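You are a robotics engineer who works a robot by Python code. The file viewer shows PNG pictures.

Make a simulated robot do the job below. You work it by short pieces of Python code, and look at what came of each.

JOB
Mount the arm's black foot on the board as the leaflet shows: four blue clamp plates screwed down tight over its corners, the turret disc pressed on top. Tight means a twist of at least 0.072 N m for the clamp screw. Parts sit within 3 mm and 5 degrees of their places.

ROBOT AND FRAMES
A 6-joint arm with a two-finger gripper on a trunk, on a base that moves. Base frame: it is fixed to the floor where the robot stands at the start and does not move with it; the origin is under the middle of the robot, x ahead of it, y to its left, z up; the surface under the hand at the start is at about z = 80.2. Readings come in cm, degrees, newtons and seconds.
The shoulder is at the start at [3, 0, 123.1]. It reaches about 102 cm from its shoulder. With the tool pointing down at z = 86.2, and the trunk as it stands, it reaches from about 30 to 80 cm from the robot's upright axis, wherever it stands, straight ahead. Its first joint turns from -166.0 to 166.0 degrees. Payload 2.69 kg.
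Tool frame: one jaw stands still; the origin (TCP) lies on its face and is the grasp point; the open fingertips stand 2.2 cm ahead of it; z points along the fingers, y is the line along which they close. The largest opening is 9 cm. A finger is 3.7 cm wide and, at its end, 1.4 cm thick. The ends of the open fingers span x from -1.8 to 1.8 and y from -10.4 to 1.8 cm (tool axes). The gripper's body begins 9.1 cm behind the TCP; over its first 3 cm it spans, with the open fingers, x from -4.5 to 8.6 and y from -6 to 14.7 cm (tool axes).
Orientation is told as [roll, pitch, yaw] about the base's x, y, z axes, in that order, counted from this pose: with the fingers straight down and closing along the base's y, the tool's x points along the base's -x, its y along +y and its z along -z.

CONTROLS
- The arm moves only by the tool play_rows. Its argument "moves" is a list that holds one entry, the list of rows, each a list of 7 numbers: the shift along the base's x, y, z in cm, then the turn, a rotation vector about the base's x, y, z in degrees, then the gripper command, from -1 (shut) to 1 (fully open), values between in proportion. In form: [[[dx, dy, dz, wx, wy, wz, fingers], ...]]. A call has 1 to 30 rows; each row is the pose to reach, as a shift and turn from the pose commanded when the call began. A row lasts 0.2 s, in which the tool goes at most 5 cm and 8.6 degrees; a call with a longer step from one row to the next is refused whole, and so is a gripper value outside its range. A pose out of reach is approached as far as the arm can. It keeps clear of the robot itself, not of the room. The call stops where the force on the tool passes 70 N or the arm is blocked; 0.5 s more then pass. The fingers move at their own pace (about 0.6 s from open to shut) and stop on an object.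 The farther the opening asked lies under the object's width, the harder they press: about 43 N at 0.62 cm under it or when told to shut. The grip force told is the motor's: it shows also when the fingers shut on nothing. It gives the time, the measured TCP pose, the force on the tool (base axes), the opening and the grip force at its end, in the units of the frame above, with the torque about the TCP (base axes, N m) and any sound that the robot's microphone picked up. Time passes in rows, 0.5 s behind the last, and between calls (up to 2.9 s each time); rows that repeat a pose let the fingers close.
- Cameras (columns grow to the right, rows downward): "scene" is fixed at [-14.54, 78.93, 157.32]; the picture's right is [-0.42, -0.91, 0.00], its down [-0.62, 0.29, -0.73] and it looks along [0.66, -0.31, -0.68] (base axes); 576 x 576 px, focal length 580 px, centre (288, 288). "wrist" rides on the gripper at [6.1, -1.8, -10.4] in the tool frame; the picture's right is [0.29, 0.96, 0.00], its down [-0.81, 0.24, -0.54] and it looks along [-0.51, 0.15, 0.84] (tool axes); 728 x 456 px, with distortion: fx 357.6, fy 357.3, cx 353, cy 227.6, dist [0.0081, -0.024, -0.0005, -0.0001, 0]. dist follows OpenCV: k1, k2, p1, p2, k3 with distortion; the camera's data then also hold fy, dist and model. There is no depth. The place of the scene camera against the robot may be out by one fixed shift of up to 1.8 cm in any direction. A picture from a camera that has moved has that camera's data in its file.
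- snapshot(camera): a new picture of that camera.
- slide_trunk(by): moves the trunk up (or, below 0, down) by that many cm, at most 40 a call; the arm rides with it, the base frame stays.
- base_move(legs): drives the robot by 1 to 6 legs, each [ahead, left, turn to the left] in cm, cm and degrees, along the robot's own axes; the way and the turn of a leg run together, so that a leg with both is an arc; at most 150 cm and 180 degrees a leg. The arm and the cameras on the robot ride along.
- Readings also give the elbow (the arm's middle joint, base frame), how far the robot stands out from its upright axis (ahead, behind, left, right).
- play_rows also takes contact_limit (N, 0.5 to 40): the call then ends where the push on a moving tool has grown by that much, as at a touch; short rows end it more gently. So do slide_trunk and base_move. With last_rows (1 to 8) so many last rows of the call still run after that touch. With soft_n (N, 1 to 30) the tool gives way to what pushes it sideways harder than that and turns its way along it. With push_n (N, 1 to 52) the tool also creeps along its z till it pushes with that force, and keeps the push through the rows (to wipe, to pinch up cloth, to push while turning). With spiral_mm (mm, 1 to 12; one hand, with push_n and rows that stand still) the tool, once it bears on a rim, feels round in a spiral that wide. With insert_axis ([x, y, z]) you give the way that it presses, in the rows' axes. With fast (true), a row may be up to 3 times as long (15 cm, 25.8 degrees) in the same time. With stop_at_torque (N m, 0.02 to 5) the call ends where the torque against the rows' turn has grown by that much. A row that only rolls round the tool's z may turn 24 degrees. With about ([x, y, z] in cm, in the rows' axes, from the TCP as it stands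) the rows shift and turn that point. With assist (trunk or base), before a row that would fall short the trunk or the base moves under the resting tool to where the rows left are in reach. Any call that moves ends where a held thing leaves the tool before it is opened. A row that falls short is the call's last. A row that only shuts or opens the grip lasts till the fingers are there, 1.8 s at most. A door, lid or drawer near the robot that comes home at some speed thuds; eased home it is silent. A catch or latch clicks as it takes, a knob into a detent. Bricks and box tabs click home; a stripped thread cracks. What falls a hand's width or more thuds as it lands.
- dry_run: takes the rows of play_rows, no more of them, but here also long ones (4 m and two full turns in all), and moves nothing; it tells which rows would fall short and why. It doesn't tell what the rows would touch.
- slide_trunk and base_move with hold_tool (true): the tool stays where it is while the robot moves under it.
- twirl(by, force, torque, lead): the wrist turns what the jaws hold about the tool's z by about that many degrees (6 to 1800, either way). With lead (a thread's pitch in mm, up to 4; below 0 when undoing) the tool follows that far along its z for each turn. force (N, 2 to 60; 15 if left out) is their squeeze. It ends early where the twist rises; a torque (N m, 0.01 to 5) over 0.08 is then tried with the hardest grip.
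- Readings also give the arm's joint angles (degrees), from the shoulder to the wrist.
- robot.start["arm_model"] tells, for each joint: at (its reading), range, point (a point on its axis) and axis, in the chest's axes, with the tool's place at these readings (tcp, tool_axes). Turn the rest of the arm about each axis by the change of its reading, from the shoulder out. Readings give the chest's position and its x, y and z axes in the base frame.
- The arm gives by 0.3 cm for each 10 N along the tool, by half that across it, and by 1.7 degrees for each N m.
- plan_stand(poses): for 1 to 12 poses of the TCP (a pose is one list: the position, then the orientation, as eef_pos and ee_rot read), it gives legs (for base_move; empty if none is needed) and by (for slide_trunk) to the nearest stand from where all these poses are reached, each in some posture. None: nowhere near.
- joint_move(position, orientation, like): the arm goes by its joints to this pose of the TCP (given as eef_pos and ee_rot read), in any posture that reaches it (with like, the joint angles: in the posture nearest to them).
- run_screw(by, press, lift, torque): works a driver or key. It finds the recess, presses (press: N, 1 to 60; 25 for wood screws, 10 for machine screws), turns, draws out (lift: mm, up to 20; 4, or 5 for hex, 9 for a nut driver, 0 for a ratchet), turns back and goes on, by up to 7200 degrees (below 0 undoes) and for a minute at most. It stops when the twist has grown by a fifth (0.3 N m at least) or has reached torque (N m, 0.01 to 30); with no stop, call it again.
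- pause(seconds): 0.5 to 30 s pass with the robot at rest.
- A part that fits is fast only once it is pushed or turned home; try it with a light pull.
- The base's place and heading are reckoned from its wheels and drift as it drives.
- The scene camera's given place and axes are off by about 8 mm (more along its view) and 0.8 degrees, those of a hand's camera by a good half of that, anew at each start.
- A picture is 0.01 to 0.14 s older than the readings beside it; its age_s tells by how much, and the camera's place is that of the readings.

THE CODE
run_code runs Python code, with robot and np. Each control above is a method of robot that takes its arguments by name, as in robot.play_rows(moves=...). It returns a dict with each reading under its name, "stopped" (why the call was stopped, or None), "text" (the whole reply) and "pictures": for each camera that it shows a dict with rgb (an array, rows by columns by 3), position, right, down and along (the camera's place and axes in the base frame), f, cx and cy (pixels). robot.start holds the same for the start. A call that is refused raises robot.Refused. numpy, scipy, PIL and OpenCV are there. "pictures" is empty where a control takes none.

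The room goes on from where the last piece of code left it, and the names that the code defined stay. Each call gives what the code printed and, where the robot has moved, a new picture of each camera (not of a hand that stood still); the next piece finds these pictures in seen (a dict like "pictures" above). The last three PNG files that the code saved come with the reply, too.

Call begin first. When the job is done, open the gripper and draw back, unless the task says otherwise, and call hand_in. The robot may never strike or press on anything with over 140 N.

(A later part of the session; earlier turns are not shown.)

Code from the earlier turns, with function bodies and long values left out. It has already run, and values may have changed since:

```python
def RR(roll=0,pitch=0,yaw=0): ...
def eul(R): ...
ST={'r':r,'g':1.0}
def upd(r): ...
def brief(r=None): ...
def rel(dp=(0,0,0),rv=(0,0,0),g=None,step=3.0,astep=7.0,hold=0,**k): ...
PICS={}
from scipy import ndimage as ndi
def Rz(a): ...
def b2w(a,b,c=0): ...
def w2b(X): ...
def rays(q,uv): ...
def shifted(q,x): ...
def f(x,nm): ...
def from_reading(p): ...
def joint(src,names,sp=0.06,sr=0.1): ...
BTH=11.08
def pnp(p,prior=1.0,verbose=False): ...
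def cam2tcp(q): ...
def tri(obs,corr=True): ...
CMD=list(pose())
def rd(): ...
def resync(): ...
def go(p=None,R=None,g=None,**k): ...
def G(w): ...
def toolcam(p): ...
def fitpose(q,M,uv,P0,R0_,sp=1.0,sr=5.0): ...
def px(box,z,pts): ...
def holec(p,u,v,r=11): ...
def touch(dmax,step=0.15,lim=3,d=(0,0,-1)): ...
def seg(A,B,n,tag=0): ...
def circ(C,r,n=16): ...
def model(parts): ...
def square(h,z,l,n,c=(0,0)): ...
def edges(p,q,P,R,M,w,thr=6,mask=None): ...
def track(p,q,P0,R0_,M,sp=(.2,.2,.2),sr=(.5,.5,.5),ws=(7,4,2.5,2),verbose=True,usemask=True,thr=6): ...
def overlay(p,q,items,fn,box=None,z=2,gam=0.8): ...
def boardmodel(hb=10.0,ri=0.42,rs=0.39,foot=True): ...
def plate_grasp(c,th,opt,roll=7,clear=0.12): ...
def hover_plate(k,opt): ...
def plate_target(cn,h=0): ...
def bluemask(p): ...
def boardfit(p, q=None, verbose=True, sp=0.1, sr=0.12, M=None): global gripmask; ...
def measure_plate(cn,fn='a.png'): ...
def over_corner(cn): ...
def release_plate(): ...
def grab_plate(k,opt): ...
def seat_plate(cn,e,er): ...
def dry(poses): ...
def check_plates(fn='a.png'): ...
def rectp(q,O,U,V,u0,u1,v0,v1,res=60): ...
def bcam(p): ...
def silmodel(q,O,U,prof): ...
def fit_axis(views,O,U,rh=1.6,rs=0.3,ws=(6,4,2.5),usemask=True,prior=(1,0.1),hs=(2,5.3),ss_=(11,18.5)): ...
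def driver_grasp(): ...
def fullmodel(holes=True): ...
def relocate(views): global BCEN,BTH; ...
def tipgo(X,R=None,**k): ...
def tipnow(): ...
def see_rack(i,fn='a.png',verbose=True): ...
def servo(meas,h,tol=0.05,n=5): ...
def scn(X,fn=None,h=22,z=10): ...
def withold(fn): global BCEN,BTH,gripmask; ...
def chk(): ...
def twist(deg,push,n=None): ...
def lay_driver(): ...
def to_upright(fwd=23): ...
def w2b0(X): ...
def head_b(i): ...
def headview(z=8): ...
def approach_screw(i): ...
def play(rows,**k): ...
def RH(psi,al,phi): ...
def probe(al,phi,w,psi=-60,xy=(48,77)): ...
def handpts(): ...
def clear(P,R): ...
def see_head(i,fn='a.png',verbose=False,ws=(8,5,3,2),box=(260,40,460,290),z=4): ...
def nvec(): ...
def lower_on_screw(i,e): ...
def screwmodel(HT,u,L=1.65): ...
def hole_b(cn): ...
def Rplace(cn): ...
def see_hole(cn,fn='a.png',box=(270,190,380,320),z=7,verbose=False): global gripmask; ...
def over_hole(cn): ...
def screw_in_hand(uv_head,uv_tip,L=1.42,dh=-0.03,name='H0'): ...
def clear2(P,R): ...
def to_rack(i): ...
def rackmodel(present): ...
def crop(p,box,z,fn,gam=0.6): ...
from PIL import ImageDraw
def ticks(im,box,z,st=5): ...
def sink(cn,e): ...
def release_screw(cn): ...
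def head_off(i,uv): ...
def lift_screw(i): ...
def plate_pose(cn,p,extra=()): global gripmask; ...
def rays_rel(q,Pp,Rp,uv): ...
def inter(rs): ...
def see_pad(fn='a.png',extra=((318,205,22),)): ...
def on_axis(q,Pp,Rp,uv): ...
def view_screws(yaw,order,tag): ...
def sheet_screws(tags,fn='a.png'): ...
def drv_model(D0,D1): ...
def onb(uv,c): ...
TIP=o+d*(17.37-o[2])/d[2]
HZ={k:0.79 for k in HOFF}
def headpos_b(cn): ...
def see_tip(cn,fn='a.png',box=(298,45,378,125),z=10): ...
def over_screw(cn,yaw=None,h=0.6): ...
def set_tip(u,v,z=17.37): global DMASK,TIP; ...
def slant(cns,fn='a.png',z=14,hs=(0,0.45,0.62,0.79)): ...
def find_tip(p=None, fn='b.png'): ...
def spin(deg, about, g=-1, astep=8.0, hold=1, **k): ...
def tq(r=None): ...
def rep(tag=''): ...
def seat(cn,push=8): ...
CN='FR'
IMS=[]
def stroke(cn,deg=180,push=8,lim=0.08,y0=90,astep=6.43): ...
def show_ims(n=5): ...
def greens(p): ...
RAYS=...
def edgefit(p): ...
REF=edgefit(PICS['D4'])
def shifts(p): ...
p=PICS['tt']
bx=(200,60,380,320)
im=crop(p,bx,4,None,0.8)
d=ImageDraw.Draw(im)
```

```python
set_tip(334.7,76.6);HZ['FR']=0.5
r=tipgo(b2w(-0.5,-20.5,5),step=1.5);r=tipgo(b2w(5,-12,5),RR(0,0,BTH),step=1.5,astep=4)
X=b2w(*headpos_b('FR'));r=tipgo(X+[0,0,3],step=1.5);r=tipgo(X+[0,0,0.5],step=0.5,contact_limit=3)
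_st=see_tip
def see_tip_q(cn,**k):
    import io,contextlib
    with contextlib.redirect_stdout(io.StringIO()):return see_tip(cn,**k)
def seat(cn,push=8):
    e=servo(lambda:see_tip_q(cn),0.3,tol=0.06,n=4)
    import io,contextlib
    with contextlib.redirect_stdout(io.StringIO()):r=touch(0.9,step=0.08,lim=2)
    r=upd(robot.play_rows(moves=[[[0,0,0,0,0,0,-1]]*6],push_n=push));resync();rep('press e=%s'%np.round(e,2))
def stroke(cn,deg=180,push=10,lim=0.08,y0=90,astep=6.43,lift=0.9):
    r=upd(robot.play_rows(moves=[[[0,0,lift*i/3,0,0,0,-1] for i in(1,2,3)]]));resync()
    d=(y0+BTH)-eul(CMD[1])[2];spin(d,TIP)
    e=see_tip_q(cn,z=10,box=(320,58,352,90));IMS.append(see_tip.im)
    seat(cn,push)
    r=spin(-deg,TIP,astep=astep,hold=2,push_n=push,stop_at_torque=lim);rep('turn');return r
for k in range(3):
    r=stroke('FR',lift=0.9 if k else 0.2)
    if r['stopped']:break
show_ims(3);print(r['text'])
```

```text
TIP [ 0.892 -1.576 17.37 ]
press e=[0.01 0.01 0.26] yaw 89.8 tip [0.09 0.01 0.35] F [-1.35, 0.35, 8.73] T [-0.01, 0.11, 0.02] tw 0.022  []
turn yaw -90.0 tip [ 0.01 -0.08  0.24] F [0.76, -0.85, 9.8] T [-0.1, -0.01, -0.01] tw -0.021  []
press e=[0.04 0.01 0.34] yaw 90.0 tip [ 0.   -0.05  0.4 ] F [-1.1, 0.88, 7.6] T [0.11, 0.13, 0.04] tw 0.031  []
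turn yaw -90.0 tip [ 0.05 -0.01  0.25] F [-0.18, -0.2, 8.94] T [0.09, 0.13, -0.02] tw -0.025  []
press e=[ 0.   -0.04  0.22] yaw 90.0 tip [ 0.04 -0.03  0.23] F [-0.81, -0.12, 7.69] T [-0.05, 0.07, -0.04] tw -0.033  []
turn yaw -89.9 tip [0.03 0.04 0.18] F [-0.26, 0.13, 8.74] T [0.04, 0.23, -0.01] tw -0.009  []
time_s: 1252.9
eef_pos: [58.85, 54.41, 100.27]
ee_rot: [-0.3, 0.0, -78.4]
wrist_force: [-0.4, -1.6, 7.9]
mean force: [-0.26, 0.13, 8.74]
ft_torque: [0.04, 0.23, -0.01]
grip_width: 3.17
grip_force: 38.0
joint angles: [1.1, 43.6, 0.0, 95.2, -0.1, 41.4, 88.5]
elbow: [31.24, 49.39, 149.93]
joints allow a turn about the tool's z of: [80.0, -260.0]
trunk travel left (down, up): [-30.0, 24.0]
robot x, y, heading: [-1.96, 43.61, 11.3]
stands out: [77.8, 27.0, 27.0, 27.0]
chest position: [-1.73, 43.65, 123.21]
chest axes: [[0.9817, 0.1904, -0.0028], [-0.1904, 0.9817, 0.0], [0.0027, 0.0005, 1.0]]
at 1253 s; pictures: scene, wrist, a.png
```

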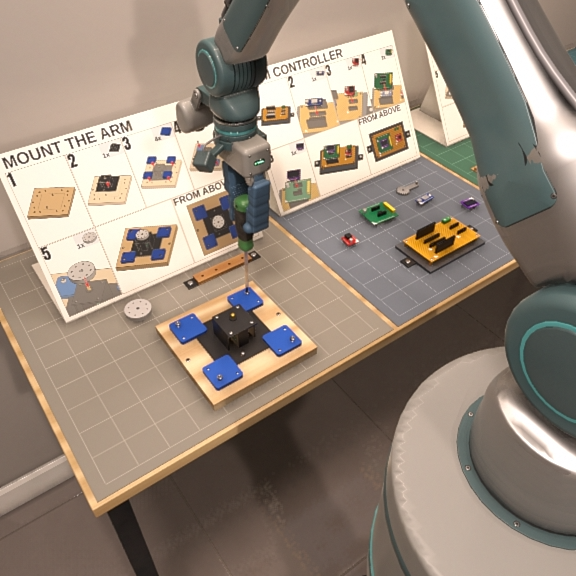

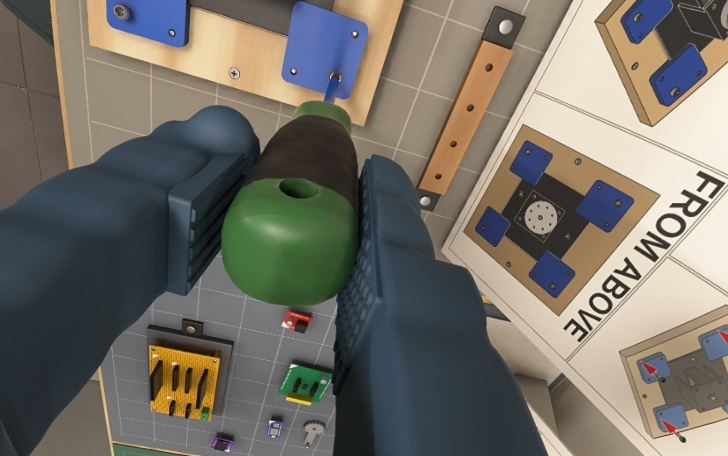

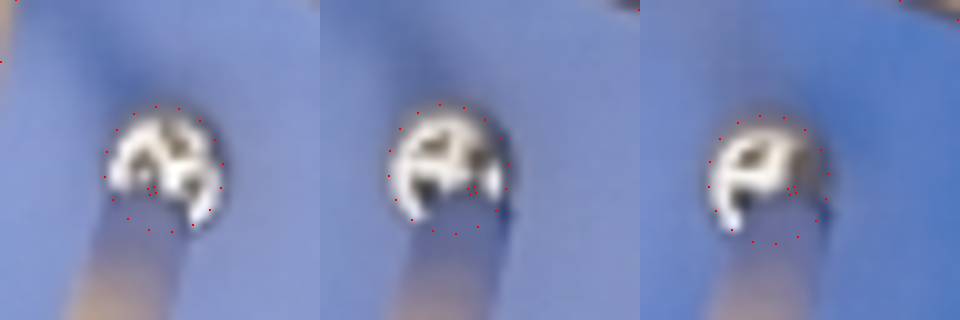

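```python
KNOWN=('time_s','eef_pos','ee_rot','wrist_force','mean force','ft_torque','grip_','joint','elbow','trunk','robot x','stands out','chest')
def odd(r):return [l for l in r['text'].split('\n') if not l.startswith(KNOWN)]
def rep(tag=''):
    r=ST['r'];t=w2b(tipnow());print(tag,'yaw %.1f'%(r['ee_rot'][2]-BTH),'tip',np.round(t-hole_b(CN),2),'F',r.get('mean force',r['wrist_force']),'T',r['ft_torque'],'tw %.3f'%tq(),odd(r))
for k in range(2):
    r=stroke('FR',deg=160)
    if r['stopped']:break
show_ims(3)
```

```text
press e=[ 0.01 -0.01  0.27] yaw 90.0 tip [-0.09  0.1   0.06] F [-1.29, 1.15, 8.23] T [0.12, 0.07, 0.01] tw -0.002 []
turn yaw -53.9 tip [-0.04 -0.01  0.14] F [0.7, 0.2, 1.4] T [0.03, 0.0, 0.01] tw 0.009 ['stopped in row 24: the torque grew by the amount asked; the commanded pose is now the measured one']
at 1271 s; pictures: scene, wrist, a.png
```

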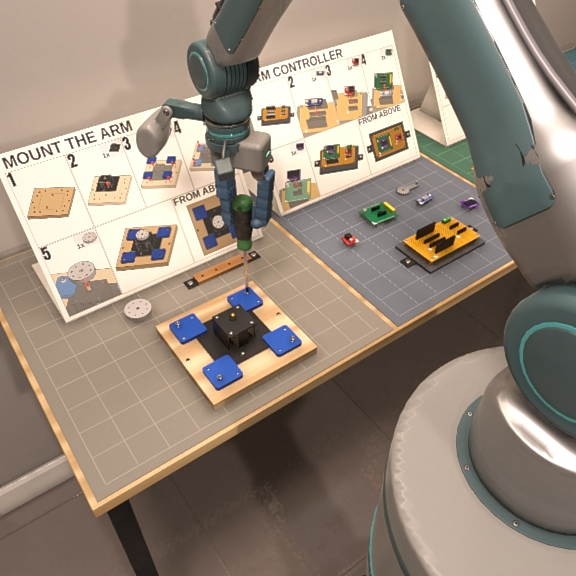

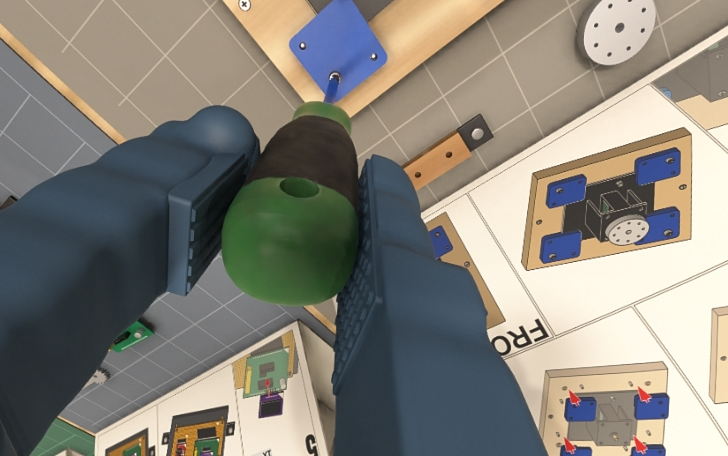

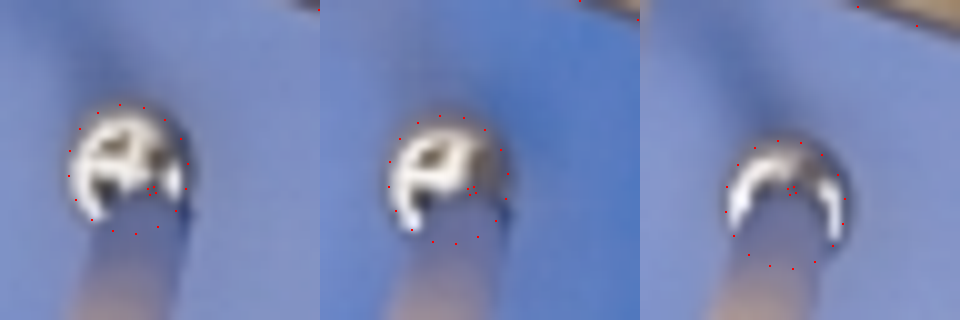

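```python
def read_twist(n=5):
    v=[];Fs=[];od=[]
    for i in range(n):
        r=upd(robot.play_rows(moves=[[[0,0,0,0,0,0,-1]]*2]));v.append(tq(r));Fs.append(r['mean force']);od+=odd(r)
    return np.mean(v),np.std(v)/np.sqrt(n-1),np.mean(Fs,0),[o for o in od if not o.startswith('joints')]
def wind(step=2.0,target=0.10,nmax=8,n=5):
    out=[]
    for k in range(nmax):
        ab=CMD[1]@TIP
        r=upd(robot.play_rows(moves=[[[0,0,0,0,0,-step*i/2,-1] for i in(1,2)]],about=[float(x) for x in ab]));resync();o1=odd(r)
        m,s,F,od=read_twist(n);y=ST['r']['ee_rot'][2]-BTH;out.append((y,m))
        print('yaw %.1f twist %.3f +- %.3f'%(y,m,s),np.round(F,1),'tipz %.2f'%(w2b(tipnow())[2]-0.81),o1+od)
        if m>target:break
    return out
r=upd(robot.play_rows(moves=[[[0,0,0,0,0,0,-1]]*8],push_n=12));resync();rep('press')
print(read_twist(6))
W1=wind(2.0,0.095,6)
```

```text
press yaw -53.9 tip [-0.03 -0.06  0.13] F [-0.13, 0.46, 9.86] T [0.01, 0.21, -0.02] tw -0.011 []
(np.float64(0.011788977940423736), np.float64(0.015152146450003243), array([-0.387,  0.542, 10.   ]), [])
yaw -56.2 twist 0.007 +- 0.008 [-0.1  0.2  9.8] tipz 0.12 []
yaw -58.0 twist 0.013 +- 0.009 [ 0.   0.1 10.2] tipz 0.12 []
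yaw -60.3 twist 0.018 +- 0.007 [ 0.1 -0.1 10.1] tipz 0.12 []
yaw -61.9 twist 0.026 +- 0.009 [0.3 0.1 9.9] tipz 0.16 []
yaw -64.2 twist 0.033 +- 0.009 [ 0.1 -0.1  9.7] tipz 0.17 []
yaw -66.1 twist 0.028 +- 0.009 [-0.1  0.2 10. ] tipz 0.17 []
at 1296 s; pictures: scene, wrist
```

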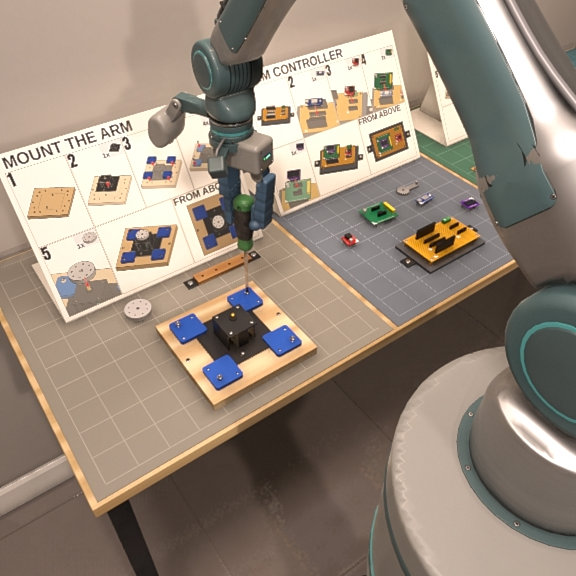

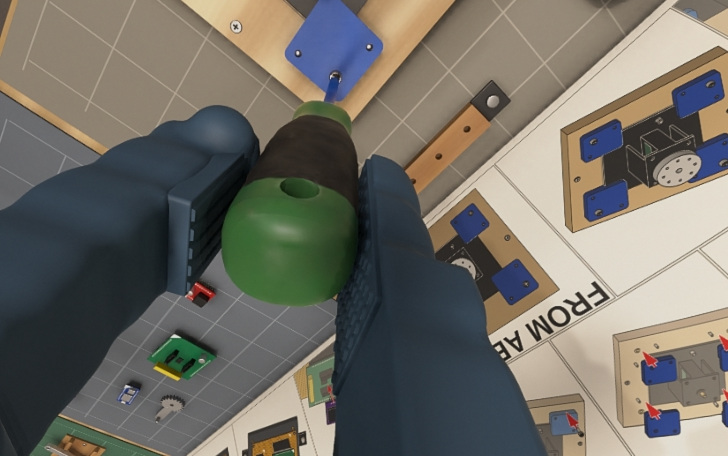

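```python
W1+=wind(4.0,0.095,10)
```

```text
yaw -70.0 twist 0.000 +- 0.013 [ 0.2 -0.1 10.1] tipz 0.13 []
yaw -74.0 twist 0.049 +- 0.006 [-0.3  0.3 12.2] tipz -0.01 []
yaw -78.1 twist 0.039 +- 0.007 [-0.2 -0.   9.8] tipz 0.17 []
yaw -82.0 twist 0.031 +- 0.011 [ 0.3  0.1 10. ] tipz 0.08 []
yaw -85.9 twist 0.026 +- 0.011 [-0.2 -0.5 10.1] tipz 0.08 []
yaw -90.1 twist 0.053 +- 0.007 [-0.3 -0.4 10.1] tipz 0.32 []
yaw -94.0 twist 0.061 +- 0.017 [-0.4  0.2 12. ] tipz 0.19 []
yaw -98.0 twist 0.011 +- 0.013 [-0.4 -0.4 10.1] tipz 0.20 []
yaw -102.1 twist 0.037 +- 0.016 [-0.4 -0.1 10.3] tipz 0.17 []
yaw -106.1 twist 0.044 +- 0.008 [-0.7 -0.  10.2] tipz 0.00 []
at 1330 s; pictures: scene, wrist
```

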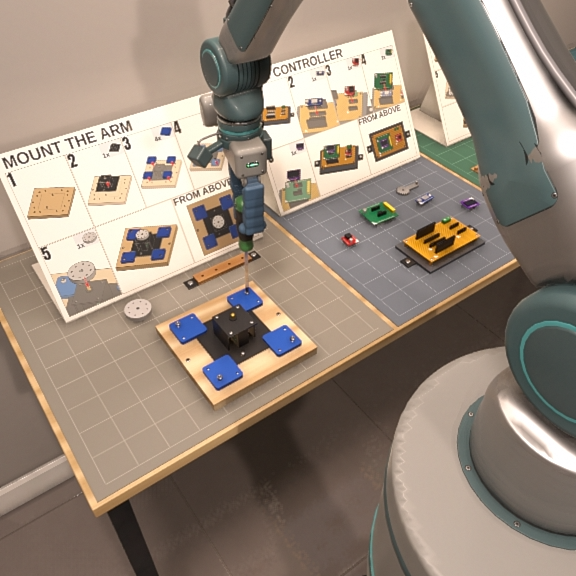

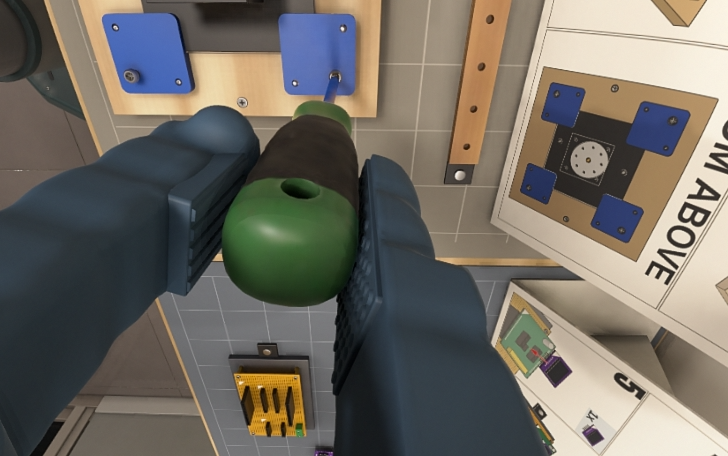

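```python
def probe(th,deg=6,step=1.0,push=12,back=1.5):
    ab=CMD[1]@TIP
    rows=[[0,0,0,0,0,back,-1]]*5
    r=upd(robot.play_rows(moves=[rows],about=[float(x) for x in ab],push_n=push));resync();y0=r['ee_rot'][2];t0=tq(r)
    r=spin(-(deg+back),TIP,astep=step,hold=1,push_n=push,stop_at_torque=th)
    print('th %.3f start tw %.3f turned %.1f yaw %.1f end tw %.3f'%(th,t0,y0-r['ee_rot'][2],r['ee_rot'][2]-BTH,tq(r)),r['wrist_force'],[o for o in odd(r) if not o.startswith('joints')])
    return bool(r['stopped'])
for th in(0.06,0.08,0.10,0.13):
    if not probe(th):break
```

```text
th 0.060 start tw 0.000 turned 0.8 yaw -105.6 end tw 0.017 [0.5, 0.1, 0.9] ['stopped in row 3: the torque grew by the amount asked; the commanded pose is now the measured one']
th 0.080 start tw 0.049 turned 1.8 yaw -105.8 end tw 0.021 [0.2, -1.2, 1.7] ['stopped in row 4: the torque grew by the amount asked; the commanded pose is now the measured one']
th 0.100 start tw 0.039 turned 0.6 yaw -105.2 end tw 0.028 [0.7, 0.6, 2.0] ['stopped in row 3: the torque grew by the amount asked; the commanded pose is now the measured one']
th 0.130 start tw -0.002 turned 2.6 yaw -106.3 end tw -0.007 [-0.3, 0.3, 0.9] ['stopped in row 4: the torque grew by the amount asked; the commanded pose is now the measured one']
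at 1340 s; pictures: scene, wrist
```

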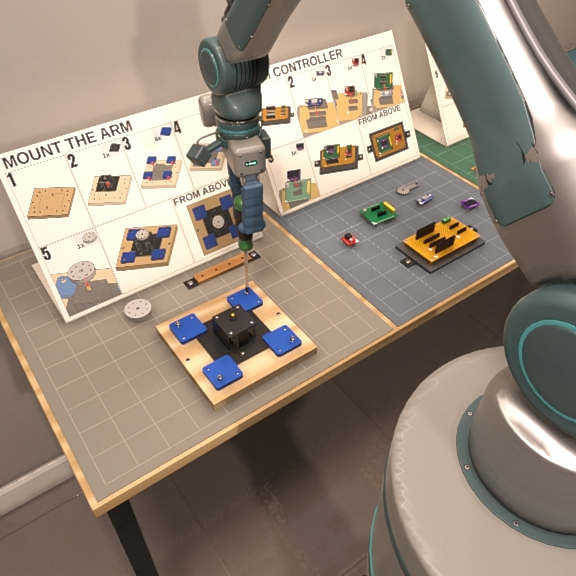

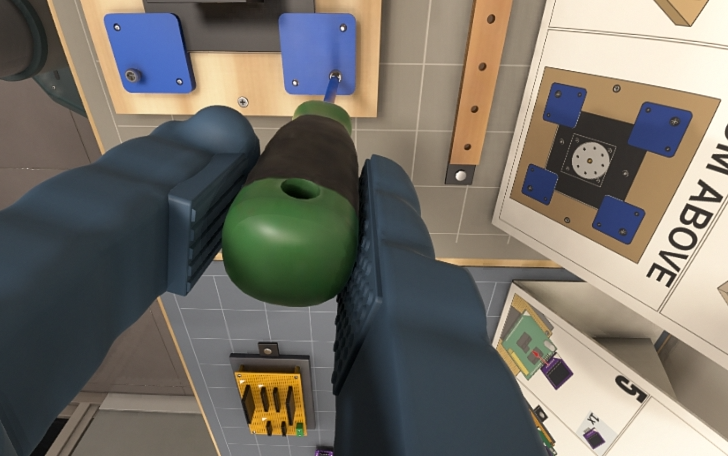

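```python
r=upd(robot.play_rows(moves=[[[0,0,z,0,0,0,-1] for z in(0.3,0.6,1.0,1.5,2.0)]]));resync();rep('up')
spin(106,TIP)
for th in(0.02,0.04):
    spin(20,TIP);r=spin(-20,TIP,astep=1.0,stop_at_torque=th);print(th,r['stopped'])
r=tipgo(b2w(3,-8.9,2.6),RR(0,0,BTH),step=1,hold=2);find_tip(fn='b.png')
HZ['FR']=0.4;CN='NL'
e=over_screw('NL',h=0.5);brief();print(ST['r']['joint angles'])
```

```text
up yaw -106.3 tip [-0.01 -0.12  2.16] F [-0.4, 0.0, -0.7] T [0.0, -0.01, 0.01] tw 0.006 []
0.02 None
0.04 None
tip-head [-0.054  0.122  1.573] n 143
tip-head [0.001 0.017 0.426] n 143
t 1364.3 pos [41.07, 67.57, 101.33] rot [-0.2, 0.2, 11.6] F [-0.7, -0.1, -1.2] T [0.04, 0.0, -0.01] w 3.17 gf 37.6 stop None []
[-19.3, 30.9, 0.0, 119.6, 0.0, 29.5, 18.6]
at 1364 s; pictures: scene, wrist, b.png, a.png
```

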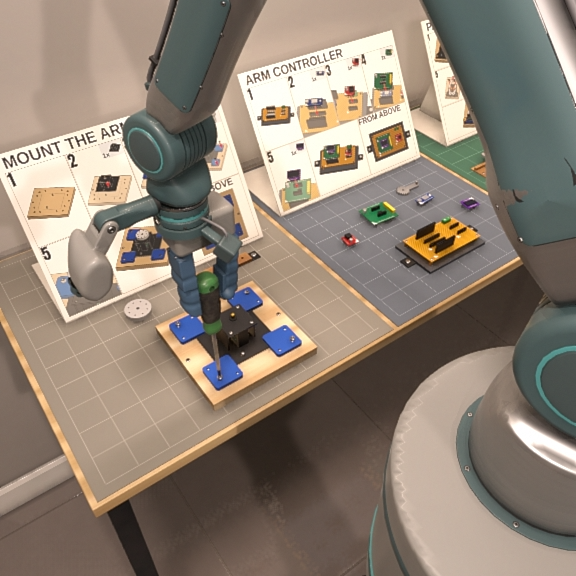

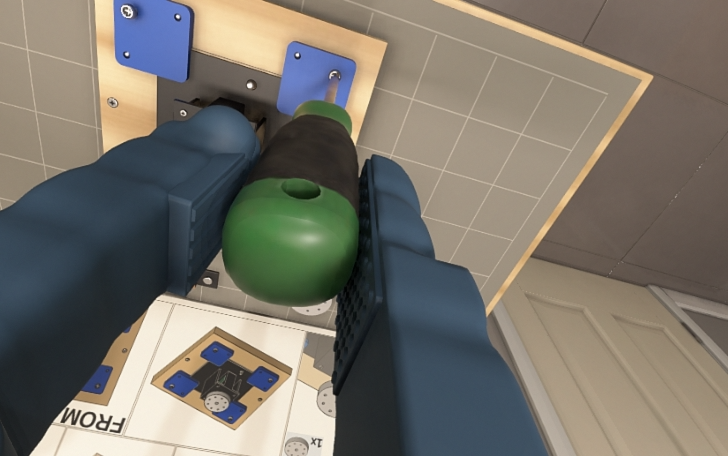

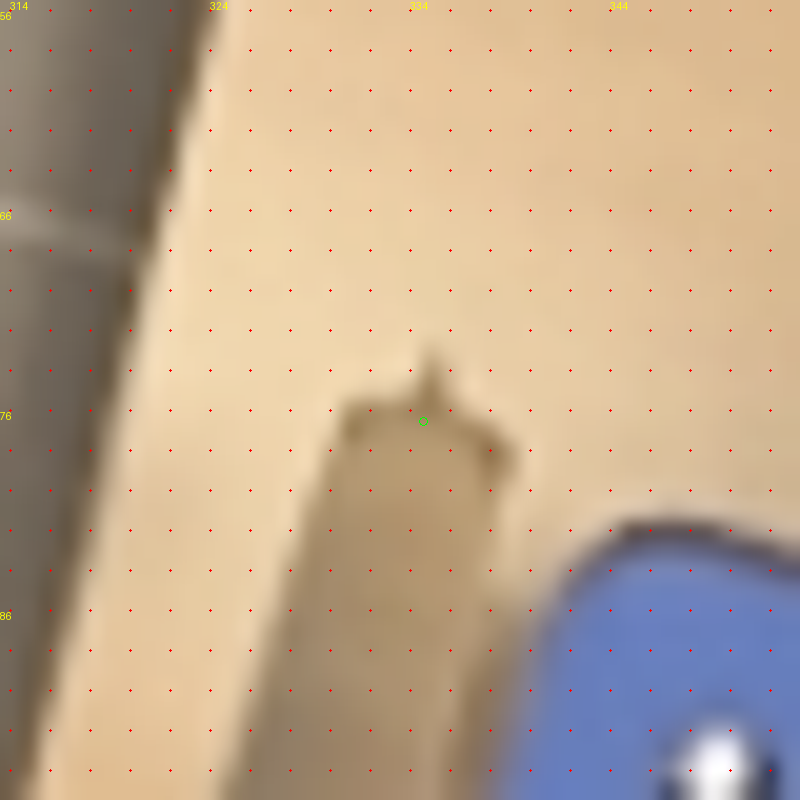

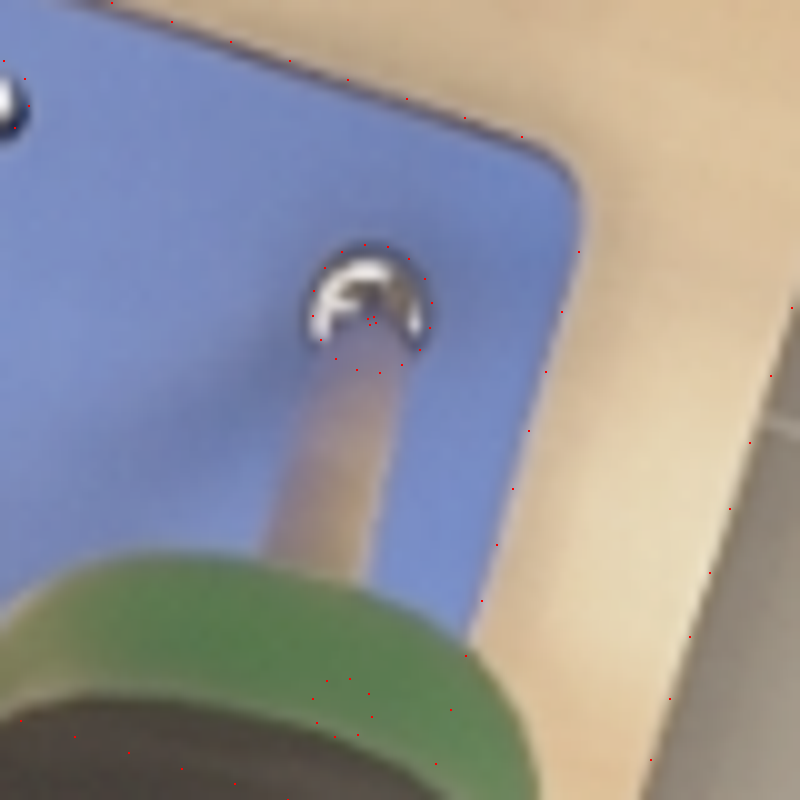

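```python
set_tip(334.8,75.7)
for k in range(2):
    r=stroke('NL',push=7,lift=0.9 if k else 0.2,lim=0.06)
    if r['stopped']:break
find_tip(fn='b.png');show_ims(2)
```

```text
TIP [ 0.95  -1.585 17.37 ]
press e=[ 0.02 -0.03  0.2 ] yaw 89.8 tip [-0.13 -0.02  0.6 ] F [-0.12, 0.15, 4.3] T [0.07, -0.08, 0.04] tw 0.038 []
turn yaw -90.2 tip [ 0.02 -0.1   0.45] F [0.5, -1.27, 5.81] T [-0.01, 0.13, 0.04] tw 0.020 []
press e=[0.   0.06 0.29] yaw 90.0 tip [-0.13 -0.09  0.62] F [-0.22, -0.91, 4.03] T [-0.16, -0.05, 0.01] tw 0.027 []
turn yaw -89.9 tip [-0.01 -0.03  0.46] F [0.88, -0.19, 4.81] T [-0.01, -0.02, -0.01] tw -0.008 []
at 1397 s; pictures: scene, wrist, b.png, a.png
```

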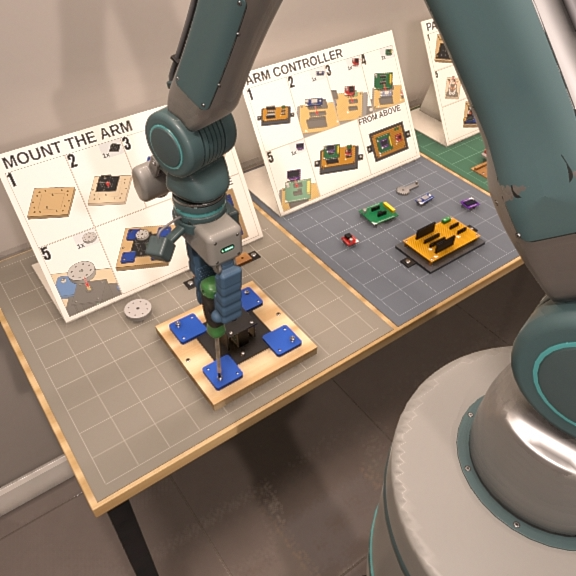

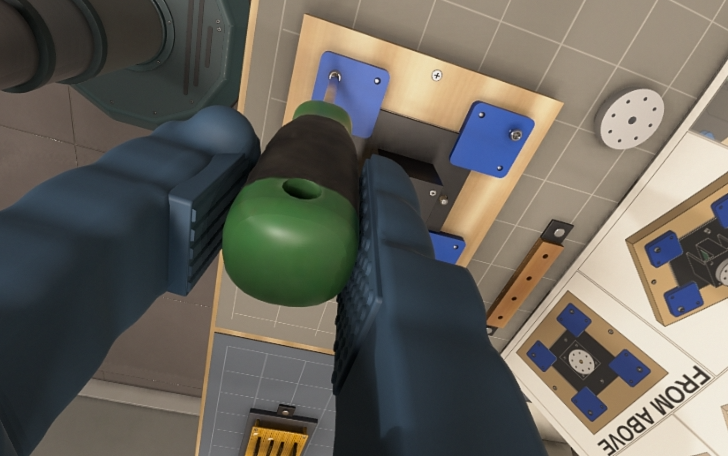

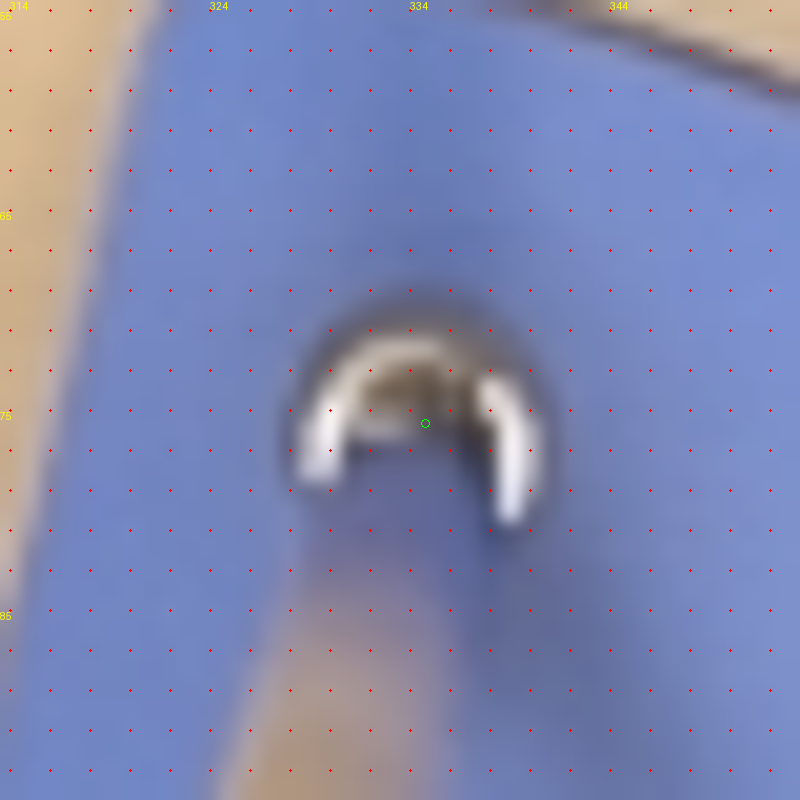

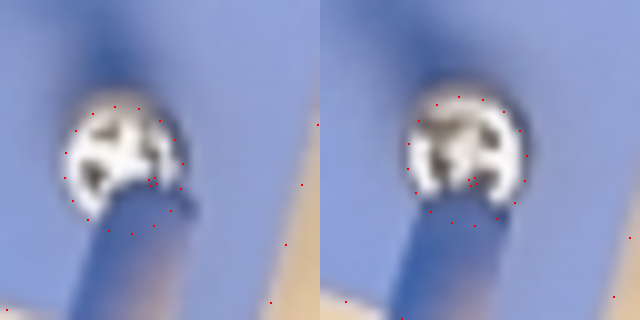

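```python
def run_down(cn,nmax,push=10,lim=0.06):
    for k in range(nmax):
        HZ[cn]=max(0.42,HZ[cn]-0.033)
        r=stroke(cn,push=push,lim=lim)
        if r['stopped']:return True
    return False
print(run_down('NL',5));find_tip(fn='b.png');show_ims(5)
```

```text
press e=[ 0.02 -0.03  0.22] yaw 90.0 tip [ 0.08 -0.09  0.46] F [-1.13, -0.52, 7.42] T [-0.09, 0.08, 0.0] tw 0.016 []
turn yaw -89.8 tip [ 0.01 -0.19  0.46] F [0.32, -0.59, 8.7] T [-0.07, 0.16, 0.0] tw -0.008 []
press e=[0.03 0.04 0.25] yaw 89.9 tip [ 0.04 -0.14  0.42] F [-0.78, -0.73, 8.04] T [-0.1, 0.02, -0.04] tw -0.022 []
turn yaw -90.1 tip [ 0.04 -0.11  0.43] F [0.77, -0.02, 8.34] T [-0.01, 0.0, 0.0] tw 0.005 []
press e=[ 0.03 -0.04  0.28] yaw 89.7 tip [-0.03  0.04  0.52] F [-1.59, 0.43, 8.57] T [0.05, 0.14, 0.02] tw 0.023 []
turn yaw -90.2 tip [ 0.   -0.02  0.34] F [0.66, -0.82, 7.88] T [-0.04, 0.02, 0.03] tw 0.020 []
press e=[ 0.02 -0.04  0.37] yaw 89.8 tip [-0.03 -0.19  0.36] F [-0.13, -0.77, 7.87] T [-0.2, -0.1, -0.01] tw 0.004 []
turn yaw -89.9 tip [-0.02 -0.14  0.29] F [0.38, -0.27, 9.79] T [0.04, 0.09, -0.03] tw -0.032 []
press e=[0.02 0.01 0.28] yaw 89.8 tip [ 0.01 -0.04  0.26] F [0.04, -0.36, 7.33] T [-0.15, -0.15, 0.0] tw 0.006 []
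turn yaw -89.7 tip [-0.02 -0.12  0.28] F [0.49, -0.38, 9.18] T [0.0, 0.2, -0.01] tw -0.014 []
False
at 1486 s; pictures: scene, wrist, b.png, a.png
```

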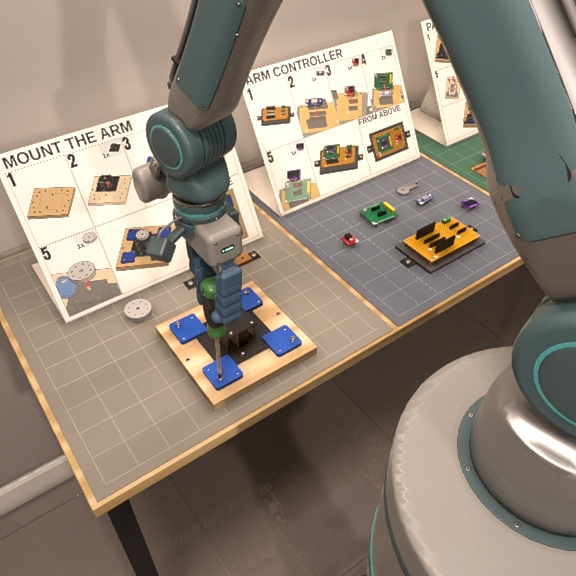

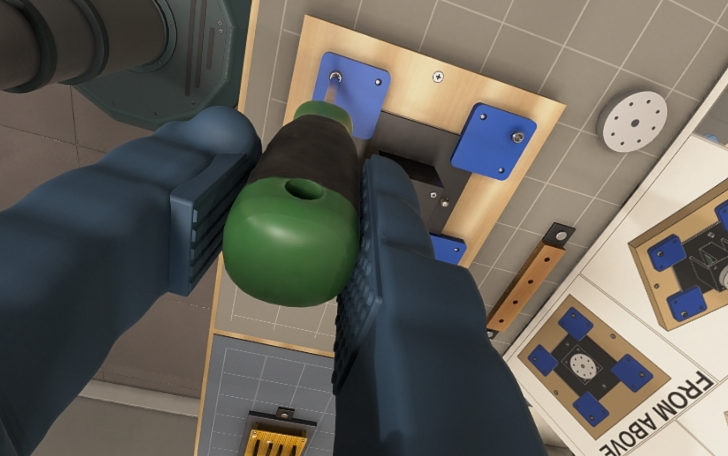

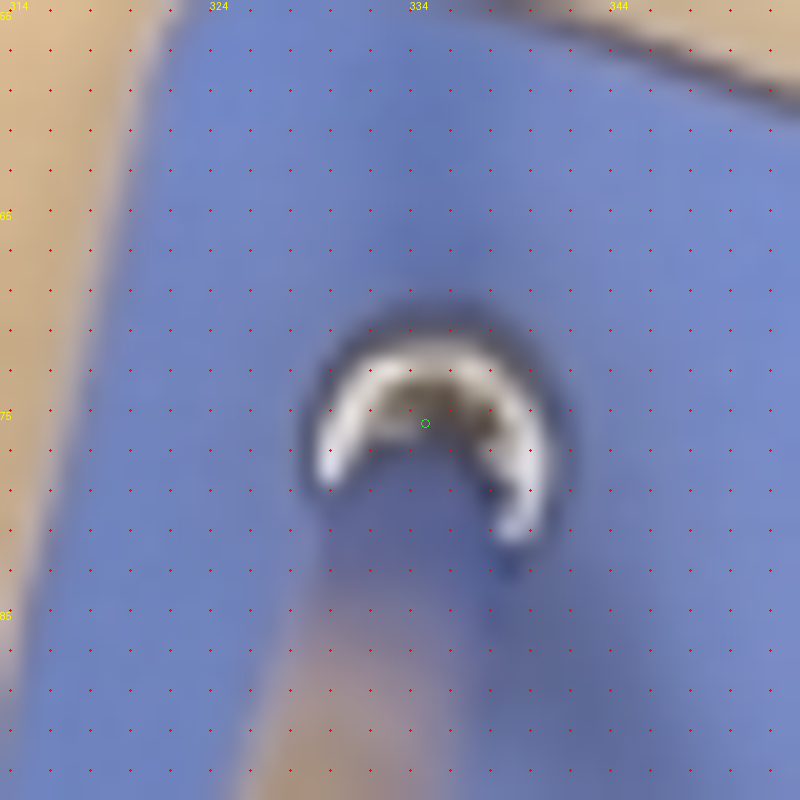

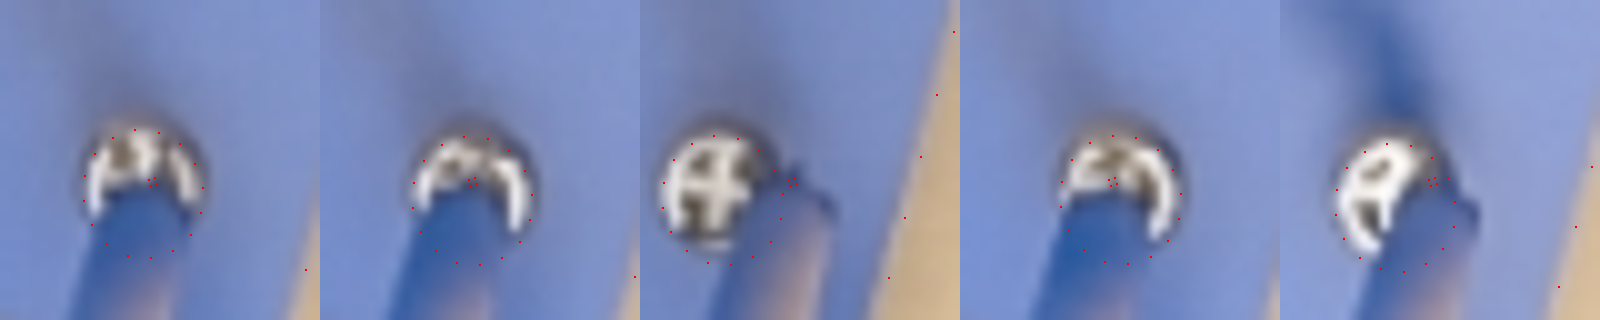

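```python
set_tip(335.5,75.9)
ok=run_down('NL',6);print(ok);find_tip(fn='b.png')
if ok:
    for th in(0.08,0.10,0.12):
        if not probe(th,deg=22,step=1.0):break
```

```text
TIP [ 0.951 -1.535 17.37 ]
press e=[ 0.03 -0.05  0.37] yaw 89.6 tip [-0.02 -0.06  0.31] F [-1.43, -0.44, 6.68] T [-0.2, 0.15, 0.01] tw 0.028 []
turn yaw -90.0 tip [-0.04 -0.12  0.22] F [-0.05, 0.28, 9.22] T [0.15, 0.26, -0.01] tw -0.005 []
press e=[-0.02  0.01  0.27] yaw 89.9 tip [-0.12 -0.16  0.16] F [0.66, -0.94, 6.59] T [-0.19, -0.21, -0.04] tw -0.029 []
turn yaw -90.4 tip [ 0.01 -0.25  0.08] F [0.78, -0.01, 9.09] T [0.04, 0.09, -0.05] tw -0.045 []
press e=[ 0.02 -0.03  0.28] yaw 90.1 tip [ 0.05 -0.07  0.26] F [-0.74, -0.27, 8.49] T [-0.05, 0.04, 0.01] tw 0.019 []
turn yaw -52.2 tip [ 0.01 -0.13  0.14] F [-0.2, -1.5, 0.6] T [-0.17, -0.01, 0.05] tw 0.026 ['stopped in row 23: the torque grew by the amount asked; the commanded pose is now the measured one']
True
th 0.080 start tw -0.006 turned 23.2 yaw -74.0 end tw -0.001 [-0.5, -0.6, 10.6] []
at 1547 s; pictures: scene, wrist, a.png, b.png
```

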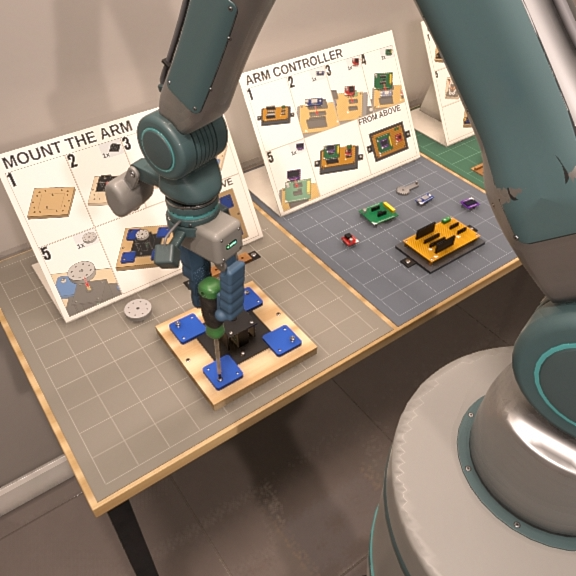

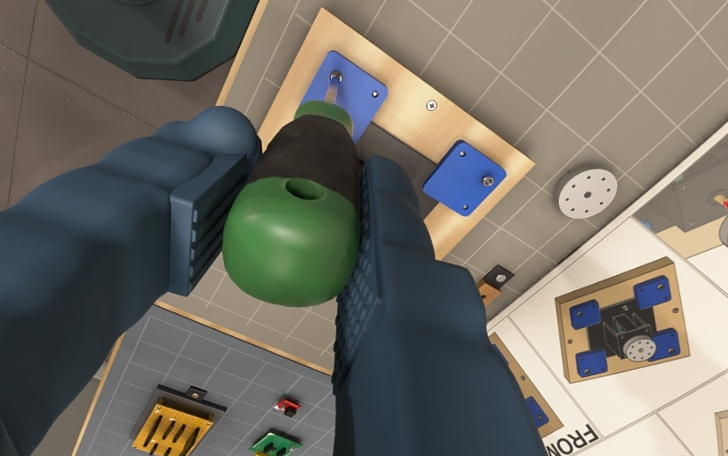

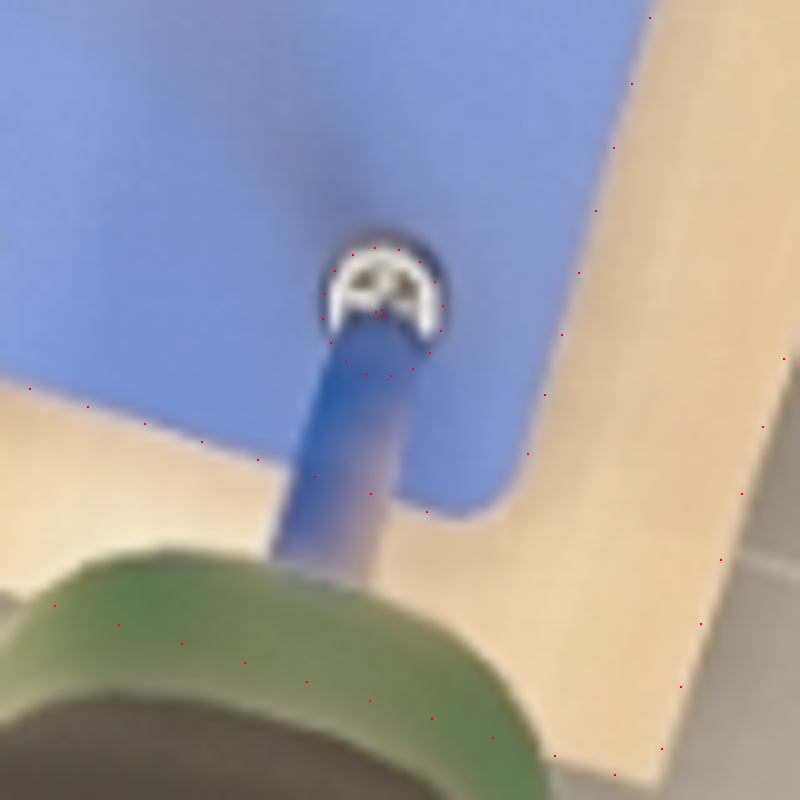

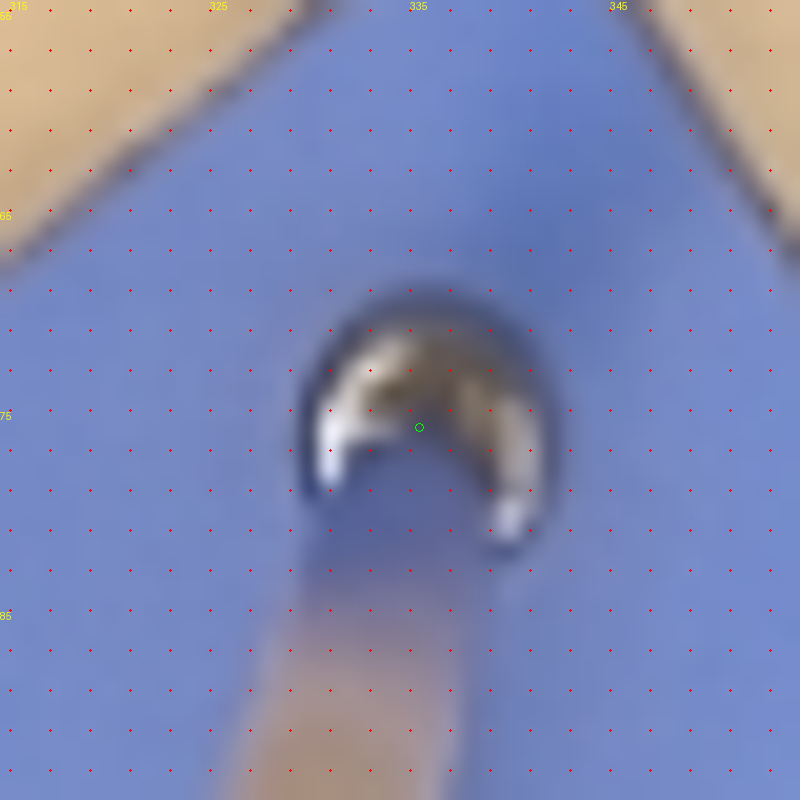

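```python
for k in range(2):
    if probe(0.08,deg=22,step=1.0):break
print(ST['r']['joint angles'])
```

```text
th 0.080 start tw 0.015 turned 23.6 yaw -96.0 end tw -0.038 [0.2, -1.1, 12.3] []
th 0.080 start tw 0.034 turned 23.1 yaw -117.9 end tw 0.008 [-1.0, -1.5, 10.8] []
[-15.5, 31.6, 0.0, 121.2, -0.1, 27.1, 132.9]
at 1567 s; pictures: scene, wrist
```

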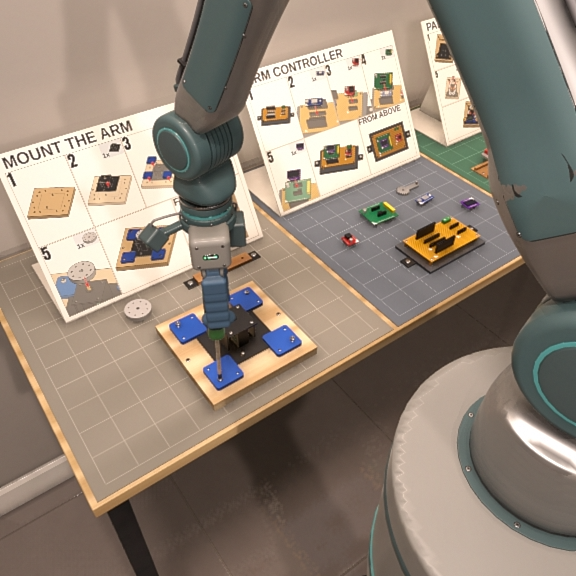

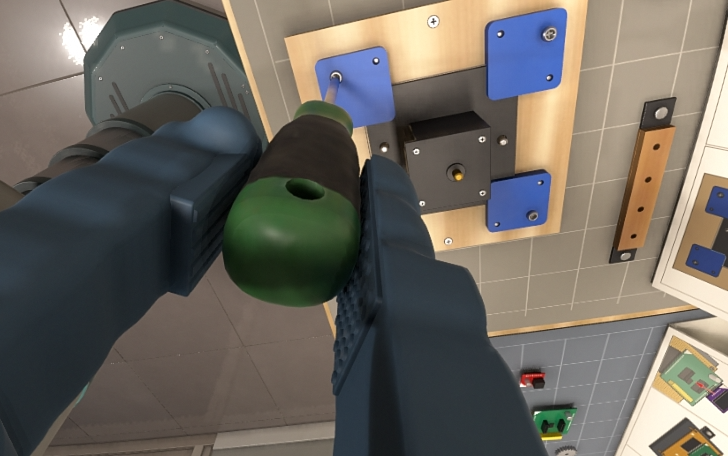

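```python
def next_stroke(cn,lim=0.08,push=10,deg=180):
    y=(eul(rd()[1])[2]-BTH+180)%360-180
    y0=55+(y-55)%90
    return stroke(cn,deg=deg,push=push,lim=lim,y0=y0)
HZ['NL']=0.45
for k in range(2):
    r=next_stroke('NL')
    if r['stopped']:break
show_ims(3)
```

```text
press e=[0.01 0.05 0.2 ] yaw 62.0 tip [ 0.04 -0.14  0.13] F [-0.84, 0.1, 8.83] T [-0.16, 0.15, 0.07] tw 0.080 []
turn yaw 56.4 tip [ 0.01 -0.14  0.17] F [0.3, 0.6, -0.3] T [-0.05, -0.01, 0.0] tw -0.011 ['stopped in row 3: the torque grew by the amount asked; the commanded pose is now the measured one']
at 1578 s; pictures: scene, wrist, a.png
```

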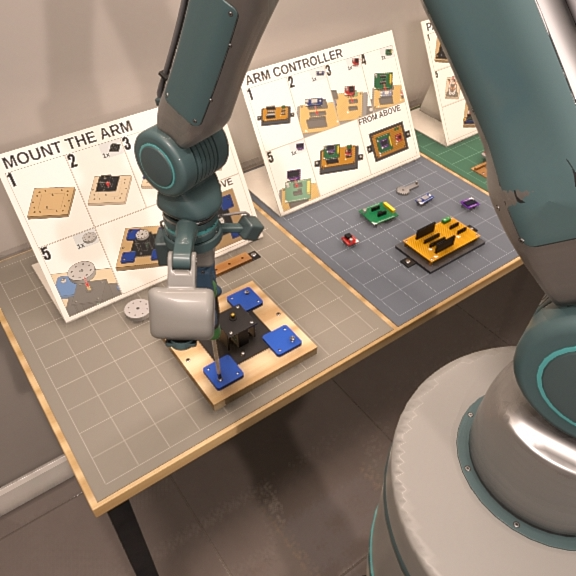

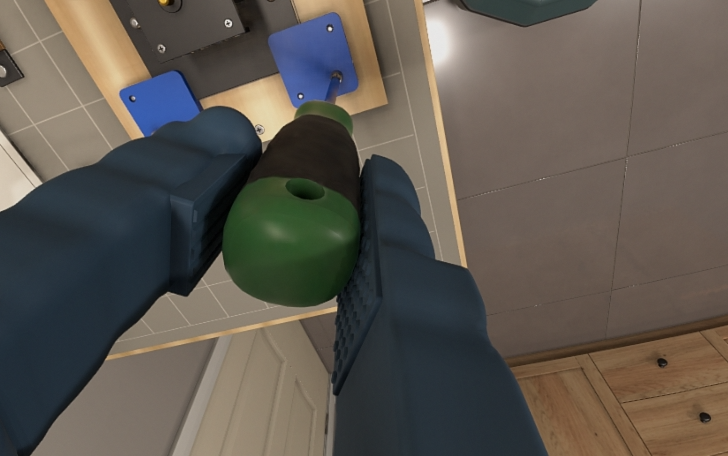

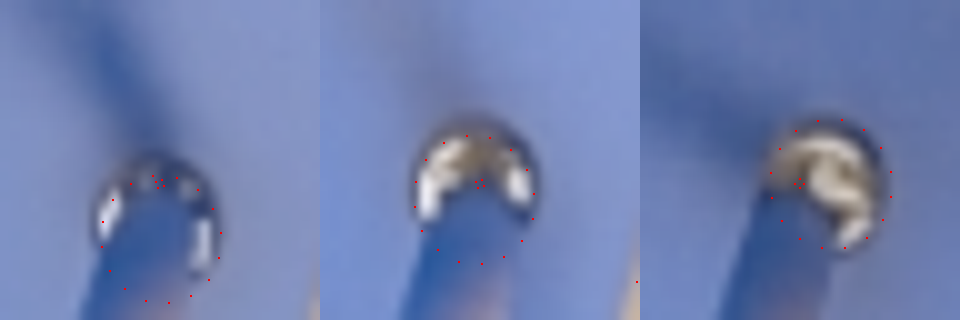

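```python
for th in(0.03,0.05,0.07,0.09,0.11):
    if not probe(th,deg=5,step=1.0):break
```

```text
th 0.030 start tw -0.000 turned 1.7 yaw 55.7 end tw -0.006 [-0.5, 0.3, 0.9] ['stopped in row 3: the torque grew by the amount asked; the commanded pose is now the measured one']
th 0.050 start tw 0.011 turned 6.4 yaw 50.9 end tw 0.010 [-1.3, -0.1, 11.5] []
at 1586 s; pictures: scene, wrist
```

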